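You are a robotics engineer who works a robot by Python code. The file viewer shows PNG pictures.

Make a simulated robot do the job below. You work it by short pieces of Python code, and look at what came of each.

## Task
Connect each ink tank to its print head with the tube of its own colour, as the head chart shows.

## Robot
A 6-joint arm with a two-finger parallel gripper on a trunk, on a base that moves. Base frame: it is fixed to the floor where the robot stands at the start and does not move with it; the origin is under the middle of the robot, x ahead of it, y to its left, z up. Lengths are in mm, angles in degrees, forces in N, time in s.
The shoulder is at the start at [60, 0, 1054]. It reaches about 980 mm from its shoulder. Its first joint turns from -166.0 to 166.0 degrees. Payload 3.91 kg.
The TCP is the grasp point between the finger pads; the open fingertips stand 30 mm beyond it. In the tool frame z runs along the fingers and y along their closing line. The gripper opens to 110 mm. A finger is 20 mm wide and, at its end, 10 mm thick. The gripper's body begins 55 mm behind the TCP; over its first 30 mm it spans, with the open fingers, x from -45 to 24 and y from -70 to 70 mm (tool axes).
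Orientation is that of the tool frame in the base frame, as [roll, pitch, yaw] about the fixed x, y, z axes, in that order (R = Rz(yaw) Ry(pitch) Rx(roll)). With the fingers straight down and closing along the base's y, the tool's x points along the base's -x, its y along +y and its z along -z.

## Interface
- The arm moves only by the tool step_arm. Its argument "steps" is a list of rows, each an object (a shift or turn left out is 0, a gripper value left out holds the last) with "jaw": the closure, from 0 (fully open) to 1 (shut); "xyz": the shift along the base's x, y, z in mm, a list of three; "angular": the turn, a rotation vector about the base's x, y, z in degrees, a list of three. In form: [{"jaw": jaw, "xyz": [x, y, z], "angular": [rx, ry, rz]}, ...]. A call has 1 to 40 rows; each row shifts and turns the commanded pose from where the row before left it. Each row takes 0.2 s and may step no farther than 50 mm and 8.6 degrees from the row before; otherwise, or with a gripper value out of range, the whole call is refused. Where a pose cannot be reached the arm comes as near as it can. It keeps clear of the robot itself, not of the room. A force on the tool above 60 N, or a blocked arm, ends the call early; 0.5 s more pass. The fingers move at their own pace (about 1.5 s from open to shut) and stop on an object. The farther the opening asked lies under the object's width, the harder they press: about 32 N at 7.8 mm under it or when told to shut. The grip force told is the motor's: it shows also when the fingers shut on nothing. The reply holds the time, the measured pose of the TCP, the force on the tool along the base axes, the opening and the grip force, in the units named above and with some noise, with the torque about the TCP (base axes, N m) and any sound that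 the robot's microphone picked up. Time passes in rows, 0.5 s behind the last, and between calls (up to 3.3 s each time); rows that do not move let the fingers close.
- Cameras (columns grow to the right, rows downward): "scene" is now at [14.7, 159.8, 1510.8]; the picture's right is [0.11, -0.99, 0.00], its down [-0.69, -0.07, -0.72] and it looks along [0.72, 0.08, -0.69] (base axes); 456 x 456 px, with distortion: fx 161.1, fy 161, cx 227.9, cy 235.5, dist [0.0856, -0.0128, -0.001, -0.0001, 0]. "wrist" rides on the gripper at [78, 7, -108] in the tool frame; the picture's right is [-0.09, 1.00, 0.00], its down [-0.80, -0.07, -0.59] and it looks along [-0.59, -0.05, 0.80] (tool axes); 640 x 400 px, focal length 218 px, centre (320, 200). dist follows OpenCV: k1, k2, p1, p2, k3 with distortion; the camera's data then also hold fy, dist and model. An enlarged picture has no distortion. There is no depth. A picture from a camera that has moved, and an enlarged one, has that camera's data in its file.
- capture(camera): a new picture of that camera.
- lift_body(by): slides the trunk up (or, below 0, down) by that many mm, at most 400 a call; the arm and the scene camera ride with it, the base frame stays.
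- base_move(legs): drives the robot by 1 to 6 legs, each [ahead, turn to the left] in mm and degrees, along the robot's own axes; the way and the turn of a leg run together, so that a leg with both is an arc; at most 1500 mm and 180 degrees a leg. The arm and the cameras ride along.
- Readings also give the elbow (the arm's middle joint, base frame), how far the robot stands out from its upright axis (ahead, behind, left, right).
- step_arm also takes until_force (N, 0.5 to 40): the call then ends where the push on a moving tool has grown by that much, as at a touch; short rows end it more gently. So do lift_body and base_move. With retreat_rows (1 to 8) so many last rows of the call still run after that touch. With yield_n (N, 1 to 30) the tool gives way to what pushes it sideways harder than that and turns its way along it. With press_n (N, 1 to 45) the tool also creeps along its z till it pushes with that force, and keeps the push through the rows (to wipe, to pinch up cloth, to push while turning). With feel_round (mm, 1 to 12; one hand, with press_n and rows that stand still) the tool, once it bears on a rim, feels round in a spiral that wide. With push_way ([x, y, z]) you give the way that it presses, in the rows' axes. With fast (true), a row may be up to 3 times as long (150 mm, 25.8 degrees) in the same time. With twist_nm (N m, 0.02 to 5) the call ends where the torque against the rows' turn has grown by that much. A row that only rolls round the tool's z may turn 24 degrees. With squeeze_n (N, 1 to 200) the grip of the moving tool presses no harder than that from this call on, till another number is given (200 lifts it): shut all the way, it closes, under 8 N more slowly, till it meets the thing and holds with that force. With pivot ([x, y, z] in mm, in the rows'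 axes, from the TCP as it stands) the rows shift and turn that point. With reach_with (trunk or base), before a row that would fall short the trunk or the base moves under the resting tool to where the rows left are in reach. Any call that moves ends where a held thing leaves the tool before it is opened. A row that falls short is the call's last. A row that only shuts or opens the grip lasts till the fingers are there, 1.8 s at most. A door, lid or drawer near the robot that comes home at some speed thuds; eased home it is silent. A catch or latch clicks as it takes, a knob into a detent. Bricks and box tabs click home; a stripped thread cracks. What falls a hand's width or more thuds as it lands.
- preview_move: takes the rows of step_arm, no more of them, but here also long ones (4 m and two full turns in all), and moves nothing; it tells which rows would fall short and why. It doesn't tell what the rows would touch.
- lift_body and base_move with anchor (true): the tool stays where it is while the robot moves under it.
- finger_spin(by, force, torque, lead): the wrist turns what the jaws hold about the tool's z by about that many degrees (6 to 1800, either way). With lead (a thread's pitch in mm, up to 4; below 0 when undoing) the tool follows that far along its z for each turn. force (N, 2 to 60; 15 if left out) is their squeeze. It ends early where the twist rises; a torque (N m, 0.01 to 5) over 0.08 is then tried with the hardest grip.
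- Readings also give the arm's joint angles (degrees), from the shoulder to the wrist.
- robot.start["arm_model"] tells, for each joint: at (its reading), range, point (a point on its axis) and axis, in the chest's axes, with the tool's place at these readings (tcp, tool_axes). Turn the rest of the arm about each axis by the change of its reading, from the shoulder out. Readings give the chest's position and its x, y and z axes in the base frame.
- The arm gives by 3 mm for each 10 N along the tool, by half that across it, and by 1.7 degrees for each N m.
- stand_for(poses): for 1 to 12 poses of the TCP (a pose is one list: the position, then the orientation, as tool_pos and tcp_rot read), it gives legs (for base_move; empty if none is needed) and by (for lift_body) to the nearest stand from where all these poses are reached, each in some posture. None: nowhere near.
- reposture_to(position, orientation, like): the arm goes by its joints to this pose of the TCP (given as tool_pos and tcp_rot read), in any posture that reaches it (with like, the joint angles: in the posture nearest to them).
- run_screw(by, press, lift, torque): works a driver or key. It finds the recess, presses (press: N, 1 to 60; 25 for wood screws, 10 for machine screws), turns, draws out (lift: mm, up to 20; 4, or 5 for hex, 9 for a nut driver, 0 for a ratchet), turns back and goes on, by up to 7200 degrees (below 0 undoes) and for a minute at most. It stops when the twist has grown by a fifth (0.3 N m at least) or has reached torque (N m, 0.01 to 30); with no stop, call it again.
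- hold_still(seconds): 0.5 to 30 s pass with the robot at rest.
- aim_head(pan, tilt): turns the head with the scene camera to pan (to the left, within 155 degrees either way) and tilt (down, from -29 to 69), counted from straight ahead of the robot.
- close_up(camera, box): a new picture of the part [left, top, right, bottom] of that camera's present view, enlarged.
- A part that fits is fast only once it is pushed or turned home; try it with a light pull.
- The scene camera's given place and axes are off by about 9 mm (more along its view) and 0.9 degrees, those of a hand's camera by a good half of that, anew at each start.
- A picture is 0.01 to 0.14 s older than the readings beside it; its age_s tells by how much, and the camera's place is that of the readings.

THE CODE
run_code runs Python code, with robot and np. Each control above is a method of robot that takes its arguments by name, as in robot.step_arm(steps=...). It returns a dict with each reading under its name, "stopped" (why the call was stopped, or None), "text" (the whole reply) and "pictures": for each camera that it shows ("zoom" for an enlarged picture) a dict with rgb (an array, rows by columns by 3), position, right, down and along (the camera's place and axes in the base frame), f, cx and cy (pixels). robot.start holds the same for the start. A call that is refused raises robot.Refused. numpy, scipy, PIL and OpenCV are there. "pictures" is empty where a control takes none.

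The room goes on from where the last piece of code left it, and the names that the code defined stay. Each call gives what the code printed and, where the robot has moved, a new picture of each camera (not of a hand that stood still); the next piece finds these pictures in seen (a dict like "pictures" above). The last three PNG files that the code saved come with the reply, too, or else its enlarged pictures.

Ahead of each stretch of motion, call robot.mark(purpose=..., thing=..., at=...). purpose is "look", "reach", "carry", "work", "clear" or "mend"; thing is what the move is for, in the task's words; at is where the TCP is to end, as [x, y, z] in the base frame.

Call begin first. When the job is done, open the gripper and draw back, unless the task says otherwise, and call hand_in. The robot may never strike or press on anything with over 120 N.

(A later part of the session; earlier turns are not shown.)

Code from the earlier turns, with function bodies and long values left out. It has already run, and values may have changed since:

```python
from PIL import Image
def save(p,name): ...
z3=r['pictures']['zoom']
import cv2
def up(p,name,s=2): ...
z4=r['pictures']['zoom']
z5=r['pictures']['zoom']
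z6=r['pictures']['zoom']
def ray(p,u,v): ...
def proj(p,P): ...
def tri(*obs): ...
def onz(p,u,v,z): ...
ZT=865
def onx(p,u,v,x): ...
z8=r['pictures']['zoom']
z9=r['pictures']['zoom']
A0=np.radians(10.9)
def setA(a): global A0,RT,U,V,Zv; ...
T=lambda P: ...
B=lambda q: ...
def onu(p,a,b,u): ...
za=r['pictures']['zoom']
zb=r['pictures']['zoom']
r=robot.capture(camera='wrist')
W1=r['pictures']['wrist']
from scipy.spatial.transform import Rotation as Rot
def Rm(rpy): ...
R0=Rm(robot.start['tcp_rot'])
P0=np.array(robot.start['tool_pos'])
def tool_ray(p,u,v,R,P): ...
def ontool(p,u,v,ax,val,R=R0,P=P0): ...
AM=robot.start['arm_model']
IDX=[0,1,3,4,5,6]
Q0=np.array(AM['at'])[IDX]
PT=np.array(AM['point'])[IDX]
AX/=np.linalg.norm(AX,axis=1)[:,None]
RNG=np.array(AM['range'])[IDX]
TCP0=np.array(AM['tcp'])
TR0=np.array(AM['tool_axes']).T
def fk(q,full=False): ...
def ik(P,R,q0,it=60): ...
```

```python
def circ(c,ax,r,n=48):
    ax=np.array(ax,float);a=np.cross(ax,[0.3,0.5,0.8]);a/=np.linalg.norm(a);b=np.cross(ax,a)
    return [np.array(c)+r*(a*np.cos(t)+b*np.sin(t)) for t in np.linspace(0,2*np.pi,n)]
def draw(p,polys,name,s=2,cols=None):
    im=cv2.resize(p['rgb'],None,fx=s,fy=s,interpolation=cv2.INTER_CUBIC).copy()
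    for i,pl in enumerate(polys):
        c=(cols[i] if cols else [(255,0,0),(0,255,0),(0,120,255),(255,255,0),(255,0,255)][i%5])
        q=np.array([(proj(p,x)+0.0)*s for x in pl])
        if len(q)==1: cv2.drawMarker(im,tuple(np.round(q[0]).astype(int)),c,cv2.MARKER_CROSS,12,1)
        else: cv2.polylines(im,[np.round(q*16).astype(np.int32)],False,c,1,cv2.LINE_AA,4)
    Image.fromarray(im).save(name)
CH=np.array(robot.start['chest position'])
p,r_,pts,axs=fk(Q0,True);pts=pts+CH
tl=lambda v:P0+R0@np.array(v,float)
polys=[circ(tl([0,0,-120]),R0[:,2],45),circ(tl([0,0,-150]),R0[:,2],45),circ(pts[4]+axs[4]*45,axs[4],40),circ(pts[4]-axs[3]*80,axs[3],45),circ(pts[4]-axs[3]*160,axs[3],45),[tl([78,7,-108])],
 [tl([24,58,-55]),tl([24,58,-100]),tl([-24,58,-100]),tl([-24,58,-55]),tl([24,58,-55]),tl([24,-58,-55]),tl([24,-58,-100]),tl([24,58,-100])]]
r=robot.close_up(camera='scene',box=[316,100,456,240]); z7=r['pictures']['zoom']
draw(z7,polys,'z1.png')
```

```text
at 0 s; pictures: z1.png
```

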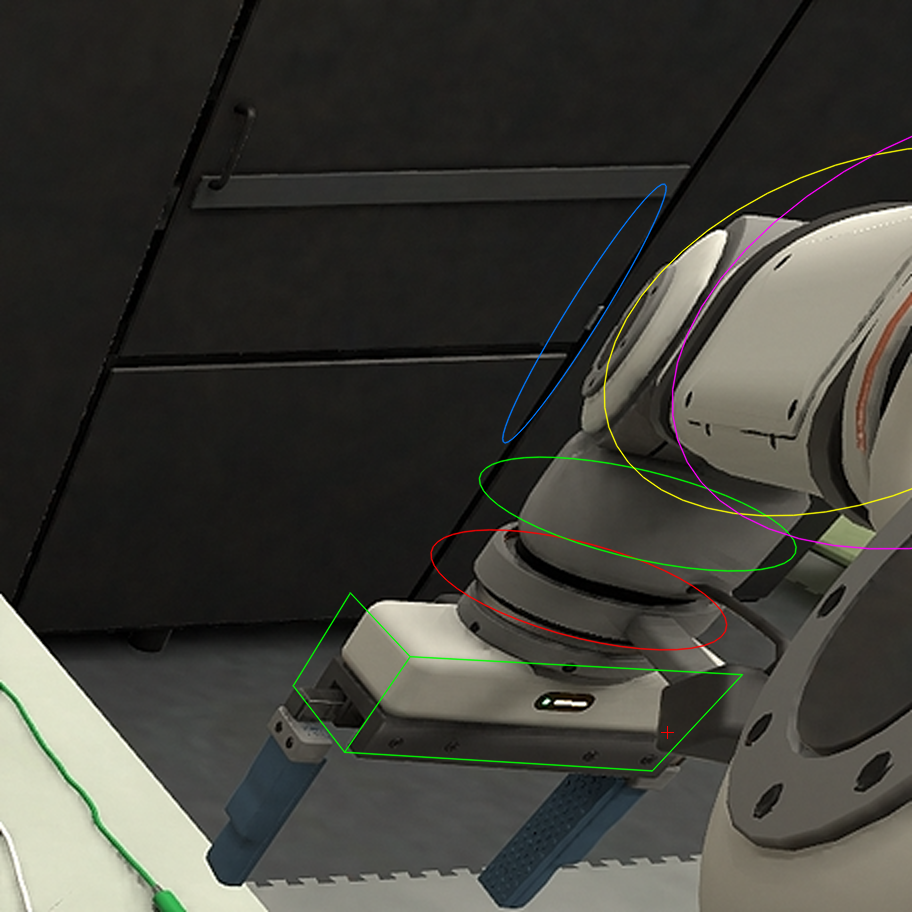

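```python
def unit(v): v=np.array(v,float); return v/np.linalg.norm(v)
def gR(d,n,e,s):
    # d plug axis (to tip), n side normal (up at pick), e elevation, s camera side
    e=np.radians(e);z=d*np.cos(e)-n*np.sin(e);x=s*(d*np.sin(e)+n*np.cos(e));return np.array([x,np.cross(z,x),z]).T
RP=7.3
def goff(e,back=None):
    # TCP relative to plug centre, in (d,n)
    er=np.radians(e); back=(13.3-4.5)-20*np.sin(er) if back is None else back
    back=min(back,-1.0)
    return np.array([back-30*np.cos(er)+10*np.sin(er), -RP+0.8+30*np.sin(er)+10*np.cos(er)])
def gpose(C,d,n,e,s):
    o=goff(e);return np.array(C)+d*o[0]+n*o[1],gR(d,n,e,s)
def dirv(deg): return U*np.cos(np.radians(deg))+V*np.sin(np.radians(deg))
OB={'chart':dict(u0=674,u1=826,z1=1127,v0=-89,v1=211),'rack':(np.array([1064,-160,865]),np.array([1170,478,1030])),'tanks':(np.array([1072,-152,1030]),np.array([1160,470,1175])),'bar':(np.array([898,-92,865]),np.array([972,406,917]))}
def dbox(q,lo,hi): return np.linalg.norm(np.maximum(0,np.maximum(lo-q,q-hi)),axis=1)
def dchart(q):
    c=OB['chart'];a=np.array([c['u0'],0,865]);w=np.array([c['u1']-c['u0'],0,c['z1']-865]);L=np.linalg.norm(w);w=w/L
    t=np.clip((q-a)@w,0,L);p=a+t[:,None]*w;p[:,1]=np.clip(q[:,1],c['v0'],c['v1']);return np.linalg.norm(q-p,axis=1)
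def spheres(q,ch,Rc,jaw=30):
    p,r,pts,axs=fk(q,True);S=[]
    for t in np.linspace(0,1,6):S.append((*(pts[1]*(1-t)+pts[2]*t),60,0))
    for t in np.linspace(0,340,14):S.append((*(pts[4]-axs[3]*t),40 if t<200 else 52,1))
    for zz in (-115,-140,-170):S.append((*(p+r@[0,0,zz]),42,2))
    for x in (-37,-10,16):
        for y in ((-50,-25,0,25,50) if x>-30 else (-20,0,20)):
            for zz in (-63,-92):S.append((*(p+r@[x,y,zz]),8,3))
    S.append((*(p+r@[84,7,-116]),26,4))
    for zz in (5,-15,-35):
        for y in (-1,1):S.append((*(p+r@[0,y*(jaw/2+6),zz]),12,5))
    S=np.array(S);S[:,:3]=S[:,:3]@Rc.T+ch;return S
PARTS=['upper','fore','wrist','body','cam','finger']
def clear(q,ch,Rc):
    S=spheres(q,ch,Rc);c=S[:,:3]@RT;out={}
    for n,dd in [('chart',dchart(c)),('rack',np.minimum(dbox(c,*OB['rack']),dbox(c,*OB['tanks']))),('bar',dbox(c,*OB['bar'])),('table',dbox(c,np.array([497,-555,800]),np.array([1220,2500,865])))]:
        dd=dd-S[:,3];i=np.argmin(dd);out[n]=(round(float(dd[i])),PARTS[int(S[i,4])])
    return out
def Rz(a): return Rot.from_euler('z',a,degrees=True).as_matrix()
def sols(P,R,ch,Rc):
    Pl=Rc.T@(P-ch);Rl=Rc.T@R;w=Pl-205*Rl[:,2];j1=-np.degrees(np.arctan2(w[1],w[0]-60));out=[]
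    for s in [(0,60,0),(0,60,150),(0,60,-150),(90,60,-90),(-90,60,90),(90,60,90),(-90,60,-90),(0,-40,0),(150,60,0),(-150,60,0)]:
        q,e=ik(Pl,Rl,[j1,50,60,*s])
        if e<0.5 and not any(np.abs(q-o).max()<5 for o in out):out.append(q)
    return out
PL={'greyR':(635,234,-90),'blackR':(610,57,-90),'blackL':(612,568,90),'cyanR':(816,277,-90),'yelL':(523,313,90),'yelR':(521,-197,-90),'whiteN':(566,-349,175),'magN':(640,-214,175)}
HV=[364-46*i for i in range(10)];TV=[439-62.2*i for i in range(10)]
for vs in (200,):
  ch=B([225,vs,1053.5+110]);Rc=Rz(10.9)
  for n,(u,v,a) in PL.items():
    P,R=gpose(B([u,v,872]),dirv(a),Zv,35,1);ss=sols(P,R,ch,Rc);print(vs,n,[s.round() for s in ss],clear(ss[0],ch,Rc) if ss else None)
  for i in range(7):
   for h in (90,-90,150):
    P,R=gpose(B([945,HV[i],930]),-Zv,dirv(h),35,1);ss=sols(P,R,ch,Rc);print(vs,'head',i+1,h,[s.round() for s in ss],clear(ss[0],ch,Rc) if ss else None)
  for i in (0,4,7,9):
    P,R=gpose(B([1050,TV[i],991]),U,Zv,60,-1);ss=sols(P,R,ch,Rc);print(vs,'tank',i+1,[s.round() for s in ss],clear(ss[0],ch,Rc) if ss else None)
```

```text
200 greyR [array([-33.,  53., 121., -54.,  58.,  -5.])] {'chart': (37, 'finger'), 'rack': (371, 'body'), 'bar': (205, 'body'), 'table': (11, 'finger')}
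200 blackR [array([ -8.,  52., 135., -87.,  54.,   9.])] {'chart': (31, 'body'), 'rack': (385, 'fore'), 'bar': (230, 'body'), 'table': (11, 'finger')}
200 blackL [array([-29.,  52., 128., 119.,  55.,  -1.])] {'chart': (169, 'fore'), 'rack': (394, 'body'), 'bar': (236, 'body'), 'table': (11, 'finger')}
200 cyanR [array([-27.,  63.,  86., -50.,  72., -28.])] {'chart': (113, 'finger'), 'rack': (190, 'body'), 'bar': (24, 'body'), 'table': (11, 'finger')}
200 yelL [array([ 18.,  54., 147.,  88.,  51., -26.])] {'chart': (109, 'body'), 'rack': (408, 'fore'), 'bar': (317, 'body'), 'table': (11, 'finger')}
200 yelR [array([  41.,   52.,  138., -136.,   62.,    8.]), array([  41.,   52.,  138.,   44.,  -62., -172.])] {'chart': (112, 'body'), 'rack': (474, 'fore'), 'bar': (320, 'body'), 'table': (11, 'finger')}
200 whiteN [array([ 50.,  83.,  39., -36., 101., -38.])] {'chart': (158, 'fore'), 'rack': (331, 'fore'), 'bar': (278, 'fore'), 'table': (11, 'finger')}
200 magN [array([ 38.,  75.,  58., -27.,  97., -24.])] {'chart': (55, 'fore'), 'rack': (206, 'fore'), 'bar': (140, 'fore'), 'table': (11, 'finger')}
200 head 1 90 [array([-24.,  69.,  51., -32.,  78., 127.]), array([-24.,  69.,  51., 148., -78., -53.])] {'chart': (188, 'fore'), 'rack': (61, 'body'), 'bar': (18, 'finger'), 'table': (70, 'finger')}
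200 head 1 -90 [array([  -2.,   59.,   74.,   44.,   55., -116.]), array([  -2.,   59.,   74., -136.,  -55.,   64.])] {'chart': (36, 'fore'), 'rack': (61, 'body'), 'bar': (18, 'finger'), 'table': (70, 'finger')}
200 head 1 150 [array([-23.,  51.,  92., -63.,  31., 107.]), array([-23.,  51.,  92., 117., -31., -73.])] {'chart': (155, 'body'), 'rack': (110, 'finger'), 'bar': (18, 'finger'), 'table': (70, 'finger')}
200 head 2 90 [array([-21.,  66.,  59., -34.,  73., 126.]), array([-21.,  66.,  59., 146., -73., -54.])] {'chart': (164, 'fore'), 'rack': (61, 'body'), 'bar': (18, 'finger'), 'table': (70, 'finger')}
200 head 2 -90 [array([   2.,   59.,   74.,   43.,   57., -119.]), array([   2.,   59.,   74., -137.,  -57.,   61.])] {'chart': (35, 'fore'), 'rack': (61, 'body'), 'bar': (18, 'finger'), 'table': (70, 'finger')}
200 head 2 150 [array([-19.,  49.,  95., -68.,  28., 109.]), array([-19.,  49.,  95., 112., -28., -71.])] {'chart': (117, 'body'), 'rack': (110, 'finger'), 'bar': (18, 'finger'), 'table': (70, 'finger')}
200 head 3 90 [array([-18.,  63.,  64., -36.,  69., 125.]), array([-18.,  63.,  64., 144., -69., -55.])] {'chart': (141, 'fore'), 'rack': (61, 'body'), 'bar': (18, 'finger'), 'table': (70, 'finger')}
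200 head 3 -90 [array([   6.,   59.,   73.,   41.,   60., -121.]), array([   6.,   59.,   73., -139.,  -60.,   59.])] {'chart': (35, 'fore'), 'rack': (61, 'body'), 'bar': (18, 'finger'), 'table': (70, 'finger')}
200 head 3 150 [array([-15.,  48.,  98., -73.,  25., 111.]), array([-15.,  48.,  98., 107., -25., -69.])] {'chart': (82, 'wrist'), 'rack': (110, 'finger'), 'bar': (18, 'finger'), 'table': (70, 'finger')}
200 head 4 90 [array([-14.,  61.,  68., -38.,  66., 124.]), array([-14.,  61.,  68., 142., -66., -56.])] {'chart': (109, 'fore'), 'rack': (61, 'body'), 'bar': (18, 'finger'), 'table': (70, 'finger')}
200 head 4 -90 [array([  10.,   60.,   71.,   40.,   62., -123.]), array([   9.,   60.,   71., -140.,  -62.,   57.])] {'chart': (33, 'fore'), 'rack': (61, 'body'), 'bar': (18, 'finger'), 'table': (70, 'finger')}
200 head 4 150 [array([-10.,  47., 100., -79.,  22., 112.]), array([-10.,  47., 100., 101., -22., -68.])] {'chart': (39, 'wrist'), 'rack': (110, 'finger'), 'bar': (18, 'finger'), 'table': (70, 'finger')}
200 head 5 90 [array([-10.,  60.,  71., -39.,  63., 123.]), array([-10.,  60.,  71., 141., -63., -57.])] {'chart': (77, 'fore'), 'rack': (61, 'body'), 'bar': (18, 'finger'), 'table': (70, 'finger')}
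200 head 5 -90 [array([  13.,   61.,   68.,   38.,   65., -124.]), array([  13.,   61.,   68., -142.,  -65.,   56.])] {'chart': (31, 'fore'), 'rack': (61, 'body'), 'bar': (18, 'finger'), 'table': (70, 'finger')}
200 head 5 150 [array([ -5.,  46., 102., -83.,  19., 113.]), array([ -5.,  46., 102.,  97., -19., -67.])] {'chart': (-2, 'fore'), 'rack': (110, 'finger'), 'bar': (18, 'finger'), 'table': (70, 'finger')}
200 head 6 90 [array([ -6.,  59.,  73., -41.,  60., 121.]), array([ -6.,  59.,  73., 139., -60., -59.])] {'chart': (50, 'fore'), 'rack': (61, 'body'), 'bar': (18, 'finger'), 'table': (70, 'finger')}
200 head 6 -90 [array([  17.,   63.,   64.,   36.,   69., -125.]), array([  17.,   63.,   64., -144.,  -69.,   55.])] {'chart': (28, 'fore'), 'rack': (61, 'body'), 'bar': (18, 'finger'), 'table': (70, 'finger')}
200 head 6 150 [array([ -0.,  46., 102., -88.,  17., 113.]), array([ -0.,  46., 102.,  92., -17., -67.])] {'chart': (-36, 'fore'), 'rack': (110, 'finger'), 'bar': (18, 'finger'), 'table': (70, 'finger')}
200 head 7 90 [array([ -2.,  59.,  74., -43.,  58., 119.]), array([ -2.,  59.,  74., 137., -58., -61.])] {'chart': (36, 'fore'), 'rack': (61, 'body'), 'bar': (18, 'finger'), 'table': (70, 'finger')}
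200 head 7 -90 [array([  21.,   65.,   59.,   34.,   73., -126.]), array([  21.,   65.,   59., -146.,  -73.,   54.])] {'chart': (24, 'fore'), 'rack': (61, 'body'), 'bar': (18, 'finger'), 'table': (70, 'finger')}
200 head 7 150 [array([  5.,  46., 102., -91.,  14., 112.]), array([  5.,  46., 102.,  89., -14., -68.])] {'chart': (-36, 'fore'), 'rack': (110, 'finger'), 'bar': (18, 'finger'), 'table': (70, 'finger')}
200 tank 1 [array([-20.,  57.,  65., -19.,  32.,  34.]), array([ -20.,   57.,   65.,  161.,  -32., -146.])] {'chart': (192, 'fore'), 'rack': (14, 'finger'), 'bar': (103, 'finger'), 'table': (134, 'finger')}
200 tank 5 [array([ 1., 50., 77.,  1., 22., -2.])] {'chart': (68, 'cam'), 'rack': (14, 'finger'), 'bar': (103, 'finger'), 'table': (134, 'finger')}
200 tank 8 [array([ 17.,  54.,  69.,  18.,  29., -30.]), array([  17.,   54.,   69., -162.,  -29.,  150.])] {'chart': (68, 'cam'), 'rack': (14, 'finger'), 'bar': (103, 'finger'), 'table': (134, 'finger')}
200 tank 10 [array([ 26.,  62.,  53.,  20.,  39., -39.]), array([  26.,   62.,   53., -160.,  -39.,  141.])] {'chart': (68, 'fore'), 'rack': (14, 'finger'), 'bar': (103, 'finger'), 'table': (134, 'finger')}
at 0 s; pictures: none, as the robot has not moved
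```

```python
ST={}
def upd(r):
    for k,v in r.items():
        if k not in('pictures','text'):ST[k]=v
    return r
upd(robot.start)
phi=np.radians(60);Rr=150;vt=185;ut=226
L=(vt-Rr*(1-np.cos(phi)))/np.sin(phi);s=ut-L*np.cos(phi)-Rr*np.sin(phi)
legs=[[0,60+11.0],[float(L),0],[float(Rr*phi),-60],[float(s),0]];print(legs)
robot.mark(purpose='reach',thing='grey primer tube',at=B([ut+440,vt-219,1300]).tolist())
r=upd(robot.lift_body(by=120));print(r['text'])
r=upd(robot.base_move(legs=legs));print(r['text'])
```

```text
[[0, 71.0], [127.01705922171769, 0], [157.07963267948963, -60], [32.58765982147534, 0]]
time: 2.0
tool_pos: [441.0, -218.0, 1300.0]
tcp_rot: [180.0, 0.0, -179.9]
force: [0.4, 0.5, -0.3]
ft_torque: [-0.01, 0.0, -0.01]
gripper_width: 109.9
gripper_force: 0.0
joint angles: [29.8, 5.0, 0.0, 100.7, 0.0, 74.3, -29.8]
elbow: [124.2, -38.1, 1568.0]
trunk travel left (down, up): [-599.0, 11.0]
robot x, y, heading: [-3.8, -1.7, -0.1]
stands out: [494.0, 260.0, 263.0, 288.0]
chest position: [0.4, 0.1, 1173.7]
chest axes: [[1.0, 0.0, 0.0], [0.0, 1.0, -0.0001], [0.0, 0.0001, 1.0]]
head pan, tilt: [6.1, 43.7]
time: 10.4
tool_pos: [658.1, 105.2, 1299.4]
tcp_rot: [180.0, -0.1, -169.1]
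force: [-0.3, 0.1, 0.3]
ft_torque: [0.02, -0.02, 0.0]
gripper_width: 109.9
gripper_force: 0.0
joint angles: [29.8, 5.1, 0.0, 100.6, -0.1, 74.4, -29.8]
elbow: [310.5, 225.3, 1567.5]
trunk travel left (down, up): [-599.0, 11.0]
robot x, y, heading: [185.3, 236.2, 11.1]
stands out: [495.0, 260.0, 263.0, 288.0]
chest position: [182.3, 236.9, 1172.0]
chest axes: [[0.982, 0.1889, -0.0005], [-0.1889, 0.982, -0.0002], [0.0004, 0.0003, 1.0]]
head pan, tilt: [6.1, 43.7]
at 10 s; pictures: scene, wrist
```

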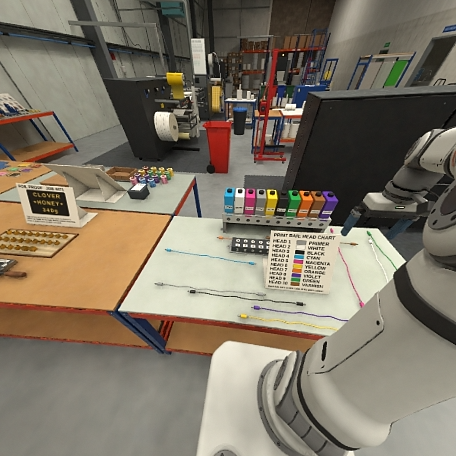

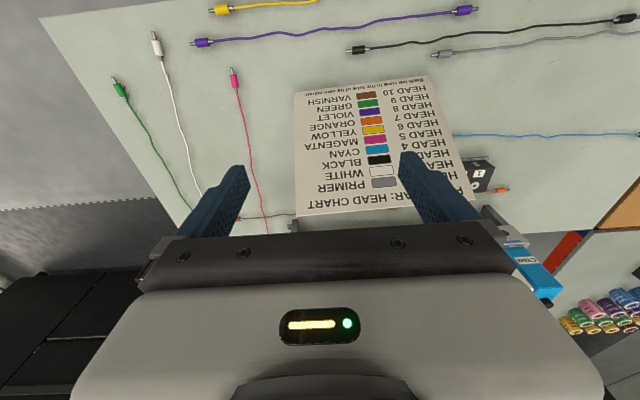

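```python
def zoom(cam,box,name=None,s=2):
    p=robot.close_up(camera=cam,box=[int(round(b)) for b in box])['pictures']['zoom']
    if name: up(p,name,s)
    return p
S1=seen['scene'];W2=seen['wrist']
a1=zoom('scene',[212,200,288,276],'z1.png')
a2=zoom('scene',[268,185,364,281],'z2.png')
a3=zoom('scene',[232,225,352,345],'z3.png')
```

```text
at 10 s; pictures: z1.png, z2.png, z3.png
```

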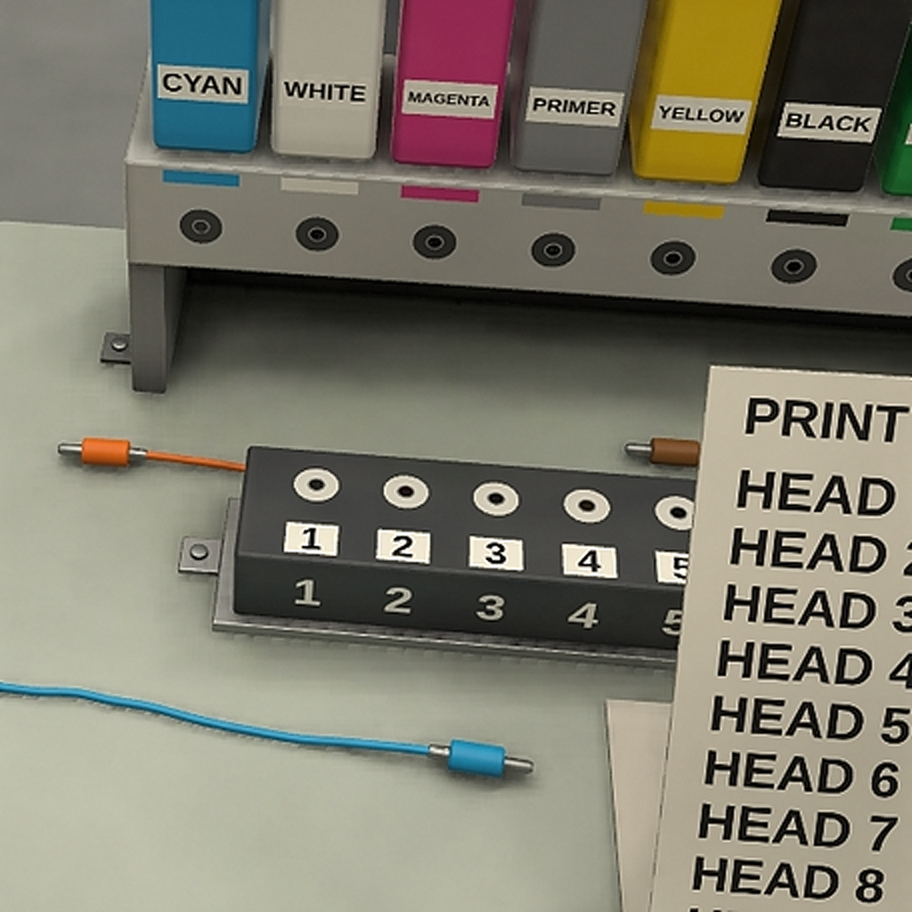

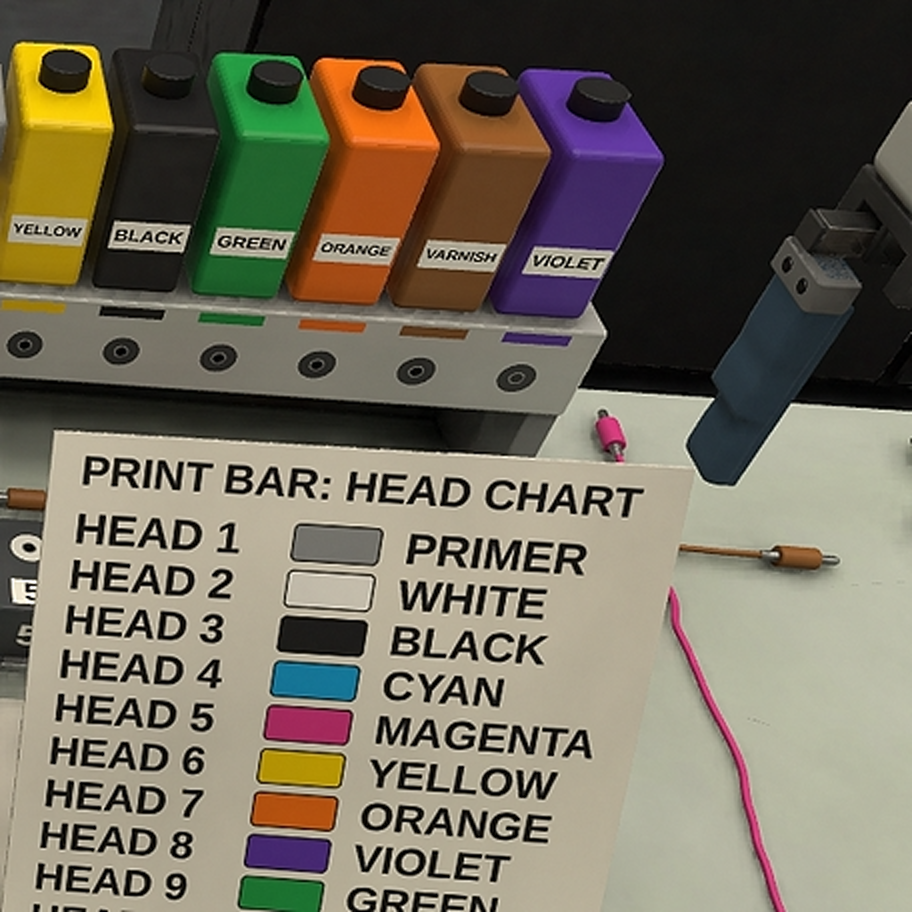

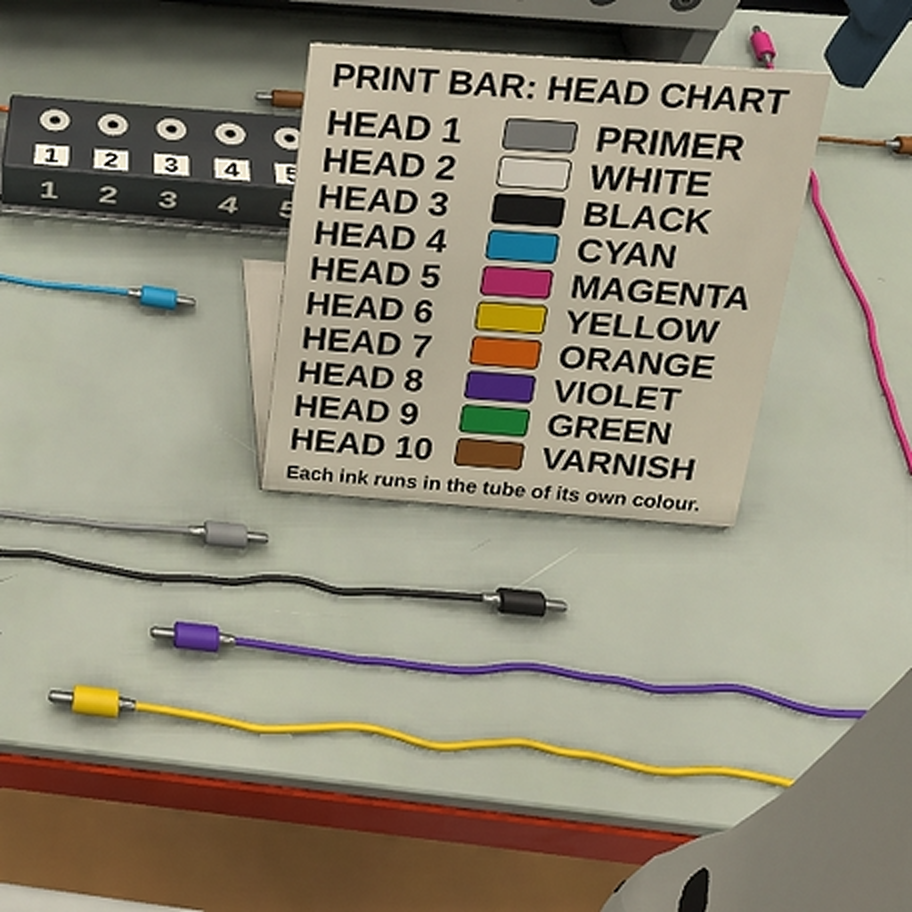

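```python
from scipy import ndimage as ndi
def blob(p,u,v,rad,dark=True,ch=None):
    im=p['rgb'].astype(float); g=im.mean(2) if ch is None else im@np.array(ch,float)
    x0,y0=max(0,int(u-rad)),max(0,int(v-rad));sub=g[y0:int(v+rad)+1,x0:int(u+rad)+1]
    k=4;sub=cv2.resize(sub,None,fx=k,fy=k,interpolation=cv2.INTER_CUBIC)
    lo,hi=np.percentile(sub,8),np.percentile(sub,92);m=(sub<(lo+hi)/2) if dark else (sub>(lo+hi)/2)
    m=ndi.binary_fill_holes(m);lab,n=ndi.label(m);l=lab[int((v-y0)*k),int((u-x0)*k)]
    if l==0:return None
    ys,xs=np.nonzero(lab==l);return np.array([x0+(xs.mean()+.5)/k,y0+(ys.mean()+.5)/k])
OBS=[]  # (name, pic, u, v, cam, stand)
def add(n,p,uv,cam,st): OBS.append((n,p,float(uv[0]),float(uv[1]),cam,st))
for i,a in enumerate([(237,328),(371,323),(504,318),(637,313)]): add(f't{i+1}',z4,blob(z4,a[0]/2,a[1]/2,17),'s',0)
for i,a in enumerate([(395,592),(497,588),(598,583)]): add(f'h{i+1}',z4,blob(z4,a[0]/2,a[1]/2,15,False),'s',0)
for i,a in enumerate([(200,226),(317,234),(434,242),(553,250),(673,258),(793,266)]): add(f't{i+1}',a1,blob(a1,a[0]/2,a[1]/2,14),'s',1)
for i,a in enumerate([(316,484),(406,491),(496,498),(587,506)]): add(f'h{i+1}',a1,blob(a1,a[0]/2,a[1]/2,14,False),'s',1)
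for i,a in enumerate([(219,358),(317,364),(416,371),(516,378)]): add(f't{i+7}',a2,blob(a2,a[0]/2,a[1]/2,12),'s',1)
for o in OBS: print(o[0],o[5],round(o[2]*2,1),round(o[3]*2,1))
b1=zoom('wrist',[270,65,490,225],'z1.png')
b2=zoom('wrist',[330,0,490,100],'z2.png')
b3=zoom('wrist',[100,0,260,100],'z3.png')
```

```text
t1 0 236.6 329.5
t2 0 371.0 324.0
t3 0 504.4 318.7
t4 0 637.1 313.3
h1 0 395.3 593.0
h2 0 497.2 588.2
h3 0 598.4 583.5
t1 1 201.0 226.5
t2 1 317.3 234.3
t3 1 434.7 242.2
t4 1 553.3 250.2
t5 1 673.0 258.3
t6 1 794.0 266.5
h1 1 316.4 484.9
h2 1 406.0 491.9
h3 1 496.2 499.0
h4 1 587.0 506.1
t7 1 218.6 358.1
t8 1 316.9 364.6
t9 1 416.2 371.4
t10 1 516.4 378.2
at 10 s; pictures: z1.png, z2.png, z3.png
```

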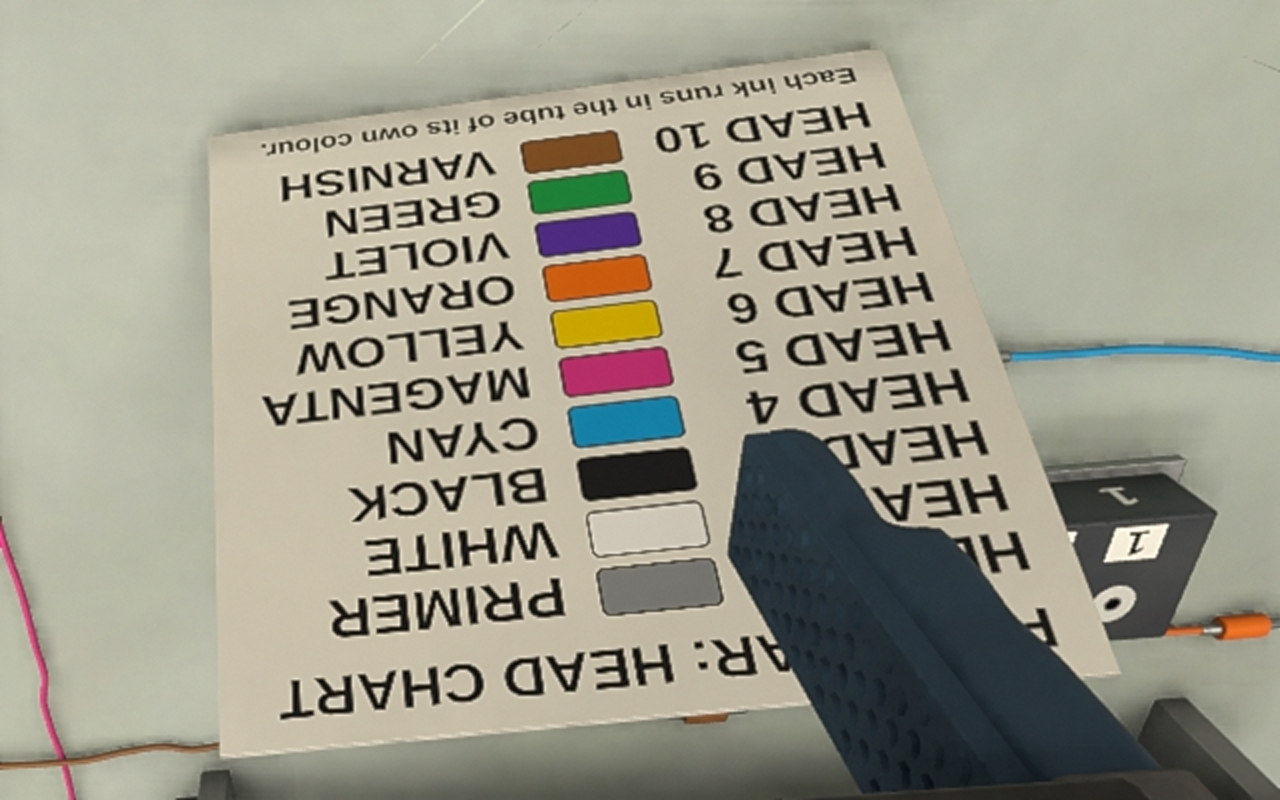

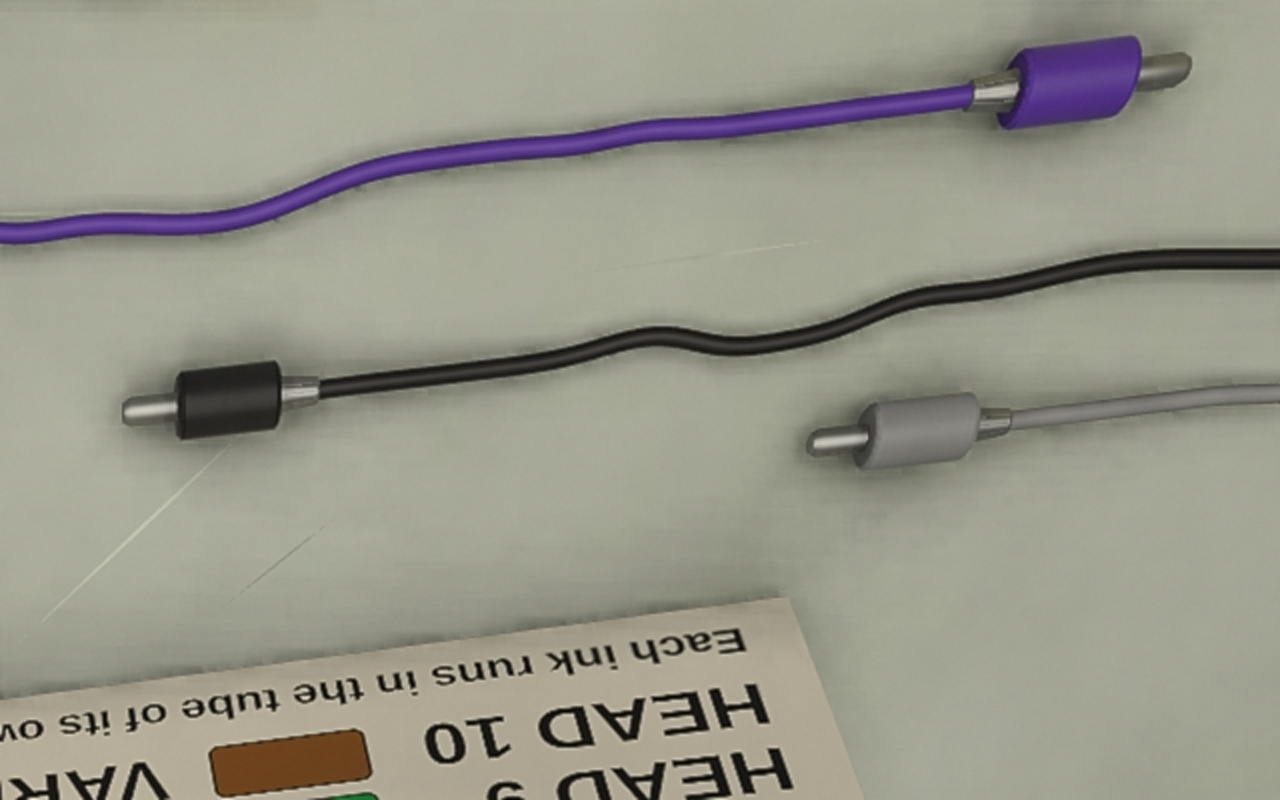

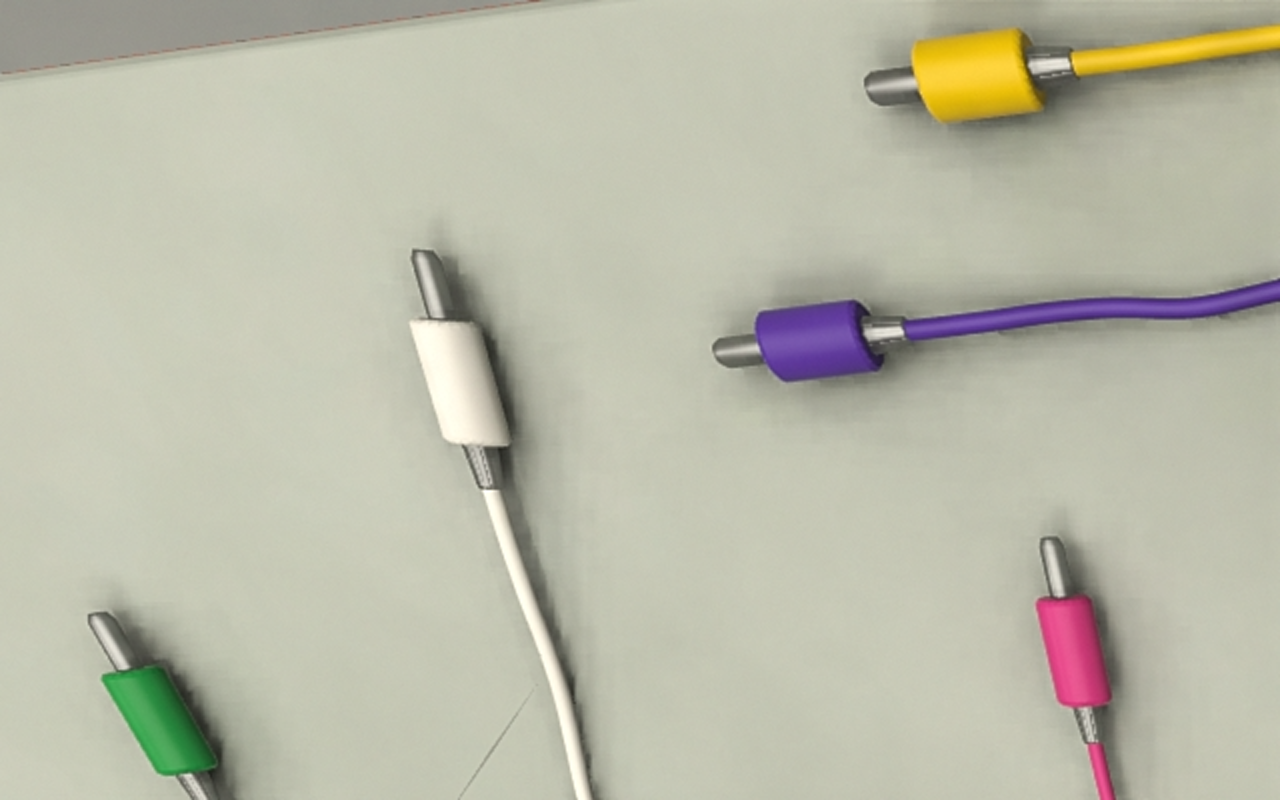

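```python
def cmask(p,u,v,rad,k=3):
    im=p['rgb'];x0,y0=max(0,int(u-rad)),max(0,int(v-rad));sub=cv2.resize(im[y0:int(v+rad)+1,x0:int(u+rad)+1],None,fx=k,fy=k,interpolation=cv2.INTER_CUBIC)
    lab=cv2.cvtColor(sub,cv2.COLOR_RGB2LAB).astype(float);cy,cx=int((v-y0)*k),int((u-x0)*k)
    fg=np.median(lab[cy-k:cy+k+1,cx-k:cx+k+1].reshape(-1,3),0)
    bd=np.r_[lab[0],lab[-1],lab[:,0],lab[:,-1]];bg=np.median(bd,0)
    w=np.array([0.15,1,1]) if np.linalg.norm((fg-bg)[1:])>14 else np.array([1,1,1])
    d=(fg-bg)*w;t=((lab-bg)*w)@d/(d@d);res=np.linalg.norm((lab-bg)*w-t[...,None]*d,axis=2)/np.linalg.norm(d)
    m=ndi.binary_fill_holes((t>0.5)&(res<0.45));return m,x0,y0,cx,cy
def cblob(p,u,v,rad,op=0,k=3):
    m,x0,y0,cx,cy=cmask(p,u,v,rad,k)
    if op: m=cv2.morphologyEx(m.astype(np.uint8),cv2.MORPH_OPEN,cv2.getStructuringElement(cv2.MORPH_ELLIPSE,(int(op*k)|1,)*2))>0
    lab,n=ndi.label(m);l=lab[cy,cx]
    if l==0:return None
    ys,xs=np.nonzero(lab==l);return np.array([x0+(xs.mean()+.5)/k,y0+(ys.mean()+.5)/k])
def addc(n,p,a,rad,cam,st,op=2,s=2):
    c=cblob(p,a[0]/s,a[1]/s,rad,op)
    if c is None or np.linalg.norm(c*s-a)>9: print('bad',n,cam,st,c);return
    add(n,p,c,cam,st)
sw={'cy':[(422,423),(522,246),(1053,340),(625,421)],'mg':[(425,474),(516,282),(1007,299),(616,371)],'or':[(429,575),(505,353),(963,227),(596,278)],'gr':[(433,673),(494,420),(923,160),(579,192)],'vi':[(431,623),(500,387),(942,192),(588,234)]}
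sw['cy'][2]=(1032,339)
for n,l in sw.items():
    addc('sw'+n,z5,l[0],32,'s',0);addc('sw'+n,a3,l[1],28,'s',1);addc('sw'+n,z6,l[2],34,'w',0);addc('sw'+n,b1,l[3],40,'w',1)
for n,l in {'cBL':[(z5,150,818,'s',0),(a3,262,488,'s',1),(z6,1105,27,'w',0),(b1,881,49,'w',1)],'cBR':[(z5,757,775,'s',0),(a3,735,526,'s',1),(b1,209,136,'w',1)],'cTL':[(z5,96,172,'s',0),(a3,310,42,'s',1),(b1,1119,672,'w',1)],'cTR':[(z5,756,141,'s',0),(a3,829,73,'s',1),(b1,220,756,'w',1)]}.items():
    for p,a,b,c,st in l: add(n,p,(a/2,b/2),c,st)
addc('p_vioL',a3,(197,636),22,'s',1,7);addc('p_vioL',b2,(1072,82),60,'w',1,20);addc('p_vioL',zb,(743,58),22,'s',0,7)
addc('p_yelL',a3,(96,700),22,'s',1,7);addc('p_yelL',zb,(644,121),22,'s',0,7)
addc('p_yelR',za,(197,117),22,'s',0,7);addc('p_yelR',z9,(830,222),90,'w',0,30);addc('p_yelR',b3,(978,75),50,'w',1,20)
addc('p_vioR',za,(264,50),22,'s',0,7);addc('p_vioR',z9,(397,676),90,'w',0,30);addc('p_vioR',b3,(818,340),50,'w',1,20)
addc('p_blkR',z5,(480,887),26,'s',0,9);addc('p_blkR',a3,(521,602),22,'s',1,7);addc('p_blkR',b2,(229,400),50,'w',1,20)
addc('p_cyR',z4,(585,845),26,'s',0,9);addc('p_cyR',a1,(476,758),26,'s',1,9)
addc('p_orL',z4,(178,617),26,'s',0,9);addc('p_orL',a1,(105,451),22,'s',1,8);addc('p_orL',b1,(1244,627),20,'w',1,8)
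addc('p_magN',z3,(208,246),16,'s',0,6,1);addc('p_magN',z6,(462,144),20,'w',0,7);addc('p_magN',b3,(1073,651),50,'w',1,18)
addc('p_grnN',z3,(350,241),16,'s',0,6,1);addc('p_grnN',z6,(131,211),20,'w',0,7);addc('p_grnN',b3,(160,720),40,'w',1,18)
addc('p_brR',z3,(204,124),14,'s',0,5,1);addc('p_brR',a2,(798,557),22,'s',1,7)
add('h1',b1,(1112/2,603/2),'w',1)
from scipy.optimize import least_squares
CAL={'s':np.zeros(6),'w':np.zeros(6)}
def corr(p,cam,c=None):
    c=CAL[cam] if c is None else c
    R=np.array([p['right'],p['down'],p['along']]).T
    R2=R@Rot.from_rotvec(np.radians(c[3:])).as_matrix();q=dict(p);q['position']=np.array(p['position'])+R@c[:3]
    q['right'],q['down'],q['along']=R2.T;return q
def bundle(OBS,extra=None,sig_view=(0.6,0.06)):
    names=sorted({o[0] for o in OBS if sum(x[0]==o[0] for x in OBS)>1})
    ob=[o for o in OBS if o[0] in names];views=sorted({(o[4],o[5]) for o in ob},key=str)
    X0=[tri(*[(corr(o[1],o[4]),o[2],o[3]) for o in ob if o[0]==n])[0] for n in names]
    x0=np.r_[CAL['s'],CAL['w'],np.zeros(6*len(views)),np.ravel(X0),872]
    nv=12+6*len(views)
    def f(x):
        X=dict(zip(names,x[nv:-1].reshape(-1,3)));r=[]
        for n,p,u,v,cam,st in ob:
            i=views.index((cam,st));c=(x[:6] if cam=='s' else x[6:12])+x[12+6*i:18+6*i]
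            r+=list((proj(corr(p,cam,c),X[n])-[u,v])/(1.0 if n[0] in 'cp' else 0.4)/max(1,p['f']/1000))
        r+=list(x[:3]/7)+list(x[3:6]/0.7)+list(x[6:9]/4)+list(x[9:12]/0.4)
        r+=list((x[12:nv].reshape(-1,6)/np.r_[[sig_view[0]]*3,[sig_view[1]]*3]).ravel())
        r+=[(X[n][2]-x[-1])/0.4 for n in names if n.startswith('p_')]
        for grp in ('t','h'):
            zs=[X[n][2] for n in names if n[0]==grp and n[1].isdigit()];r+=list((np.array(zs)-np.mean(zs))/0.2) if zs else []
        if extra: r+=list(extra(x))
        return np.array(r)
    s=least_squares(f,x0,loss='soft_l1',f_scale=2);x=s.x
    X=dict(zip(names,x[nv:-1].reshape(-1,3)));return x,X,s,ob,views
x,X,s,ob,views=bundle(OBS)
np.set_printoptions(precision=2,suppress=True)
print(x[:6],x[6:12],x[-1],np.sqrt(np.mean(s.fun**2)));print(views,x[12:12+6*len(views)].reshape(-1,6))
print(np.sqrt(np.diag(np.linalg.inv(s.jac.T@s.jac)))[[*range(12),-1]])
for n in X:print(n,T(X[n]))
print([(o[0],o[4],o[5],s.fun[2*i:2*i+2].round(1)) for i,o in enumerate(ob) if np.abs(s.fun[2*i:2*i+2]).max()>2])
```

```text
[ 2.83 -2.52  2.68 -0.47 -0.65 -0.45] [-0.51 -0.93 -0.7  -0.16  0.2   0.03] 865.3202566710023 0.4588361212727753
[('s', 0), ('s', 1), ('w', 0), ('w', 1)] [[-0.    0.04 -0.15 -0.01 -0.   -0.01]
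 [ 0.02 -0.06  0.17  0.01 -0.    0.01]
 [-0.01  0.05 -0.08 -0.    0.04 -0.04]
 [-0.   -0.08  0.06 -0.   -0.04  0.04]]
[3.24 4.01 3.41 0.21 0.18 0.14 3.62 3.63 3.6  0.23 0.15 0.15 3.94]
cBL [670.8  218.44 860.27]
cBR [679.04 -80.96 861.37]
cTL [ 820.5   223.16 1120.48]
cTR [ 831.73  -76.83 1118.6 ]
h1 [942.06 376.89 910.84]
h2 [942.76 330.94 910.83]
h3 [943.17 285.01 910.83]
p_blkR [611.25  65.1  865.02]
p_brR [1041.15 -331.44  865.33]
p_cyR [813.24 288.44 865.32]
p_grnN [ 640.27 -470.12  865.39]
p_magN [ 645.85 -208.28  865.36]
p_orL [998.3  497.73 865.39]
p_vioL [566.66 262.82 865.41]
p_vioR [ 571.81 -251.28  865.29]
p_yelL [522.78 320.03 865.33]
p_yelR [ 526.02 -192.98  865.35]
swcy [ 764.56   80.49 1017.76]
swgr [705.24  78.72 915.04]
swmg [752.73  80.17 997.2 ]
swor [729.    79.43 956.14]
swvi [717.08  79.05 935.59]
t1 [1054.09  450.04  984.97]
t2 [1054.75  388.11  984.97]
t3 [1055.38  326.16  984.97]
t4 [1055.98  264.19  984.97]
[('p_blkR', 's', 0, array([-0.8, -3.3]))]
at 10 s; pictures: none, as the robot has not moved
```

```python
CAL['s']=x[:6].copy();CAL['w']=x[6:12].copy();XP=dict(X)
setA(np.radians(10.3));ZT=858.0
for n in ['cBL','cBR','cTL','cTR','h1','h2','h3','t1','t4']:print(n,T(X[n]))
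a1c=corr(a1,'s');a2c=corr(a2,'s');a3c=corr(a3,'s')
print('foot',T(onz(a1c,607/2,700/2,ZT+2)),'bar top',T(onz(a1c,248/2,448/2,910.5)),T(onz(a1c,233/2,556/2,910.5)),'base',T(onz(a1c,214/2,626/2,ZT+3)),'leg',T(onz(a1c,133/2,390/2,ZT)))
print('rack TR',T(onu(a2c,606/2,335/2,1049.3)),'BR',T(onu(a2c,563/2,414/2,1049.3)),'tank top',T(onu(a2c,660/2,158/2,1058)),'brownL',T(onz(a1c,676/2,452/2,865.3)))
print([T(onu(a2c,o[2],o[3],1049.3)) for o in OBS if o[0] in('t7','t8','t9','t10')])
from scipy.spatial.transform import Slerp
def cur():
    return np.array(ST['tool_pos'],float),Rm(ST['tcp_rot'])
def curq(): return np.array(ST['joint angles'])[IDX]
def chest(): return np.array(ST['chest position'],float),np.array(ST['chest axes'],float).T
def mkpath(wps,vmax=42,wmax=7.8,blend=40,start=None,ease=True):
    W=[start or cur()]+[(np.array(w[0],float),w[1]) for w in wps];Ps=[];Rs=[]
    for (p0,r0),(p1,r1) in zip(W[:-1],W[1:]):
        rv=Rot.from_matrix(r1@r0.T).as_rotvec();n=max(1,int(np.ceil(20*max(np.linalg.norm(p1-p0)/vmax,np.degrees(np.linalg.norm(rv))/wmax))))
        for t in np.arange(n)/n: Ps.append(p0+(p1-p0)*t);Rs.append(Rot.from_rotvec(rv*t).as_matrix()@r0)
    Ps.append(W[-1][0]);Rs.append(W[-1][1]);Ps=np.array(Ps);Rs=np.array(Rs)
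    k=int(blend/vmax*20)
    if k>0:   # moving average: rounds corners and eases both ends
        pad=lambda a:np.concatenate([np.repeat(a[:1],2*k,0),a,np.repeat(a[-1:],2*k,0)])
        Ps=ndi.uniform_filter1d(pad(Ps),2*k+1,axis=0,mode='nearest')[k:-k];Rs=ndi.uniform_filter1d(pad(Rs),2*k+1,axis=0,mode='nearest')[k:-k]
    n=max(1,int(np.ceil((len(Ps)-1)/20)));ii=np.round(np.linspace(0,len(Ps)-1,n+1)).astype(int)
    out=[]
    for i in ii:
        u_,_,vt=np.linalg.svd(Rs[i]);out.append((Ps[i],u_@vt))
    return out
def torows(path,jaw=None):
    rows=[]
    for i,((p0,r0),(p1,r1)) in enumerate(zip(path[:-1],path[1:])):
        row={'xyz':[round(float(a),3) for a in p1-p0],'angular':[round(float(a),4) for a in np.degrees(Rot.from_matrix(r1@r0.T).as_rotvec())]}
        if jaw is not None and i==0: row['jaw']=float(jaw)
        rows.append(row)
    return rows
def check(path,q=None,verbose=True):
    ch,Rc=chest();q=curq() if q is None else q;best={};qs=[];worst=0
    for i,(P,R) in enumerate(path):
        q,e=ik(Rc.T@(P-ch),Rc.T@R,q);qs.append(q);worst=max(worst,e)
        for n,(d,part) in clear(q,ch,Rc).items():
            if n not in best or d<best[n][0]:best[n]=(d,part,i)
    qs=np.array(qs)
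    if verbose:print('rows',len(path)-1,'ikerr',round(worst,1),'qmin',qs.min(0).round(),'qmax',qs.max(0).round(),'qend',qs[-1].round(),'maxstep',np.abs(np.diff(qs,axis=0)).max(0).round(),best)
    return qs
LAST={}
def run(path,jaw=None,**kw):
    rows=torows(path,jaw);r=None
    for i in range(0,len(rows),40):
        r=upd(robot.step_arm(steps=rows[i:i+40],**kw))
        if r['stopped']:break
    P,R=cur();LAST['r']=r
    print('t',ST['time'],'stop',r['stopped'],'err',T(P-path[-1][0]),round(np.degrees(Rot.from_matrix(R@path[-1][1].T).magnitude()),2),'F',T(ST['force']),'w',ST['gripper_width'],'q',curq().round(),'chest z',ST['chest position'][2])
    return r
jw=lambda w:1-w/110
```

```text
cBL [668.47 225.45 860.27]
cBR [679.86 -73.84 861.37]
cTL [ 818.12  231.74 1120.48]
cTR [ 832.49  -68.12 1118.6 ]
h1 [938.06 386.74 910.84]
h2 [939.24 340.79 910.83]
h3 [940.14 294.87 910.83]
t1 [1049.32  461.06  984.97]
t4 [1053.16  275.23  984.97]
foot [857.83 233.16 860.  ] bar top [960.59 424.72 910.5 ] [884.   423.68 910.5 ] base [879.12 432.32 861.  ] leg [1052.04  501.21  858.  ]
rack TR [1049.3  -128.4  1032.37] BR [1049.3  -128.78  967.71] tank top [1058.   -111.13 1151.02] brownL [1033.31  192.44  865.3 ]
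[array([1049.3 ,   91.58,  990.6 ]), array([1049.3 ,   30.65,  991.69]), array([1049.3 ,  -30.07,  992.67]), array([1049.3 ,  -90.57,  993.6 ])]
at 10 s; pictures: none, as the robot has not moved
```

```python
setA(np.radians(11.5))
for n in ['cBL','cBR','cTL','cTR','h1','h2','h3','t1','t4']:print(n,T(X[n]))
uf=T(X['t1'])[0]
print('foot',T(onz(a1c,607/2,700/2,ZT+2)),'bar top',T(onz(a1c,248/2,448/2,910.5)),T(onz(a1c,233/2,556/2,910.5)),'base',T(onz(a1c,214/2,626/2,ZT+3)),'leg',T(onz(a1c,133/2,390/2,ZT)))
print('rack TR',T(onu(a2c,606/2,335/2,uf)),'BR',T(onu(a2c,563/2,414/2,uf)),'tank top',T(onu(a2c,660/2,158/2,uf+8)),'brownL',T(onz(a1c,676/2,452/2,865.3)))
print([T(onu(a2c,o[2],o[3],uf)) for o in OBS if o[0] in('t7','t8','t9','t10')])
b2c=corr(b2,'w');g0=onz(b2c,807/2,443/2,865.3);g1=onz(b2c,1012/2,419/2,865.3);gc=onz(b2c,918/2,431/2,865.3)
print(T(g0),T(g1),T(gc),np.linalg.norm(g0-g1))
c1=zoom('scene',[140,235,260,355],'z1.png')
```

```text
cBL [673.05 211.41 860.27]
cBR [678.16 -88.06 861.37]
cTL [ 822.79  214.56 1120.48]
cTR [ 830.88  -85.54 1118.6 ]
h1 [945.95 367.01 910.84]
h2 [946.17 321.05 910.83]
h3 [946.11 275.12 910.83]
t1 [1058.74  438.98  984.97]
t4 [1058.69  253.12  984.97]
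foot [862.53 215.15 860.  ] bar top [969.28 404.51 910.5 ] [892.68 405.07 910.5 ] base [887.99 413.82 861.  ] leg [1062.31  479.07  858.  ]
rack TR [1058.74 -158.12 1023.12] BR [1058.74 -158.51  957.45] tank top [1066.74 -140.05 1144.32] brownL [1037.11  170.75  865.3 ]
[array([1058.74,   66.86,  984.42]), array([1058.74,    4.81,  984.49]), array([1058.74,  -57.23,  984.46]), array([1058.74, -119.24,  984.38])]
[636.06 208.12 865.3 ] [635.86 259.89 865.3 ] [636.18 236.29 865.3 ] 51.77137608072457
at 10 s; pictures: z1.png
```

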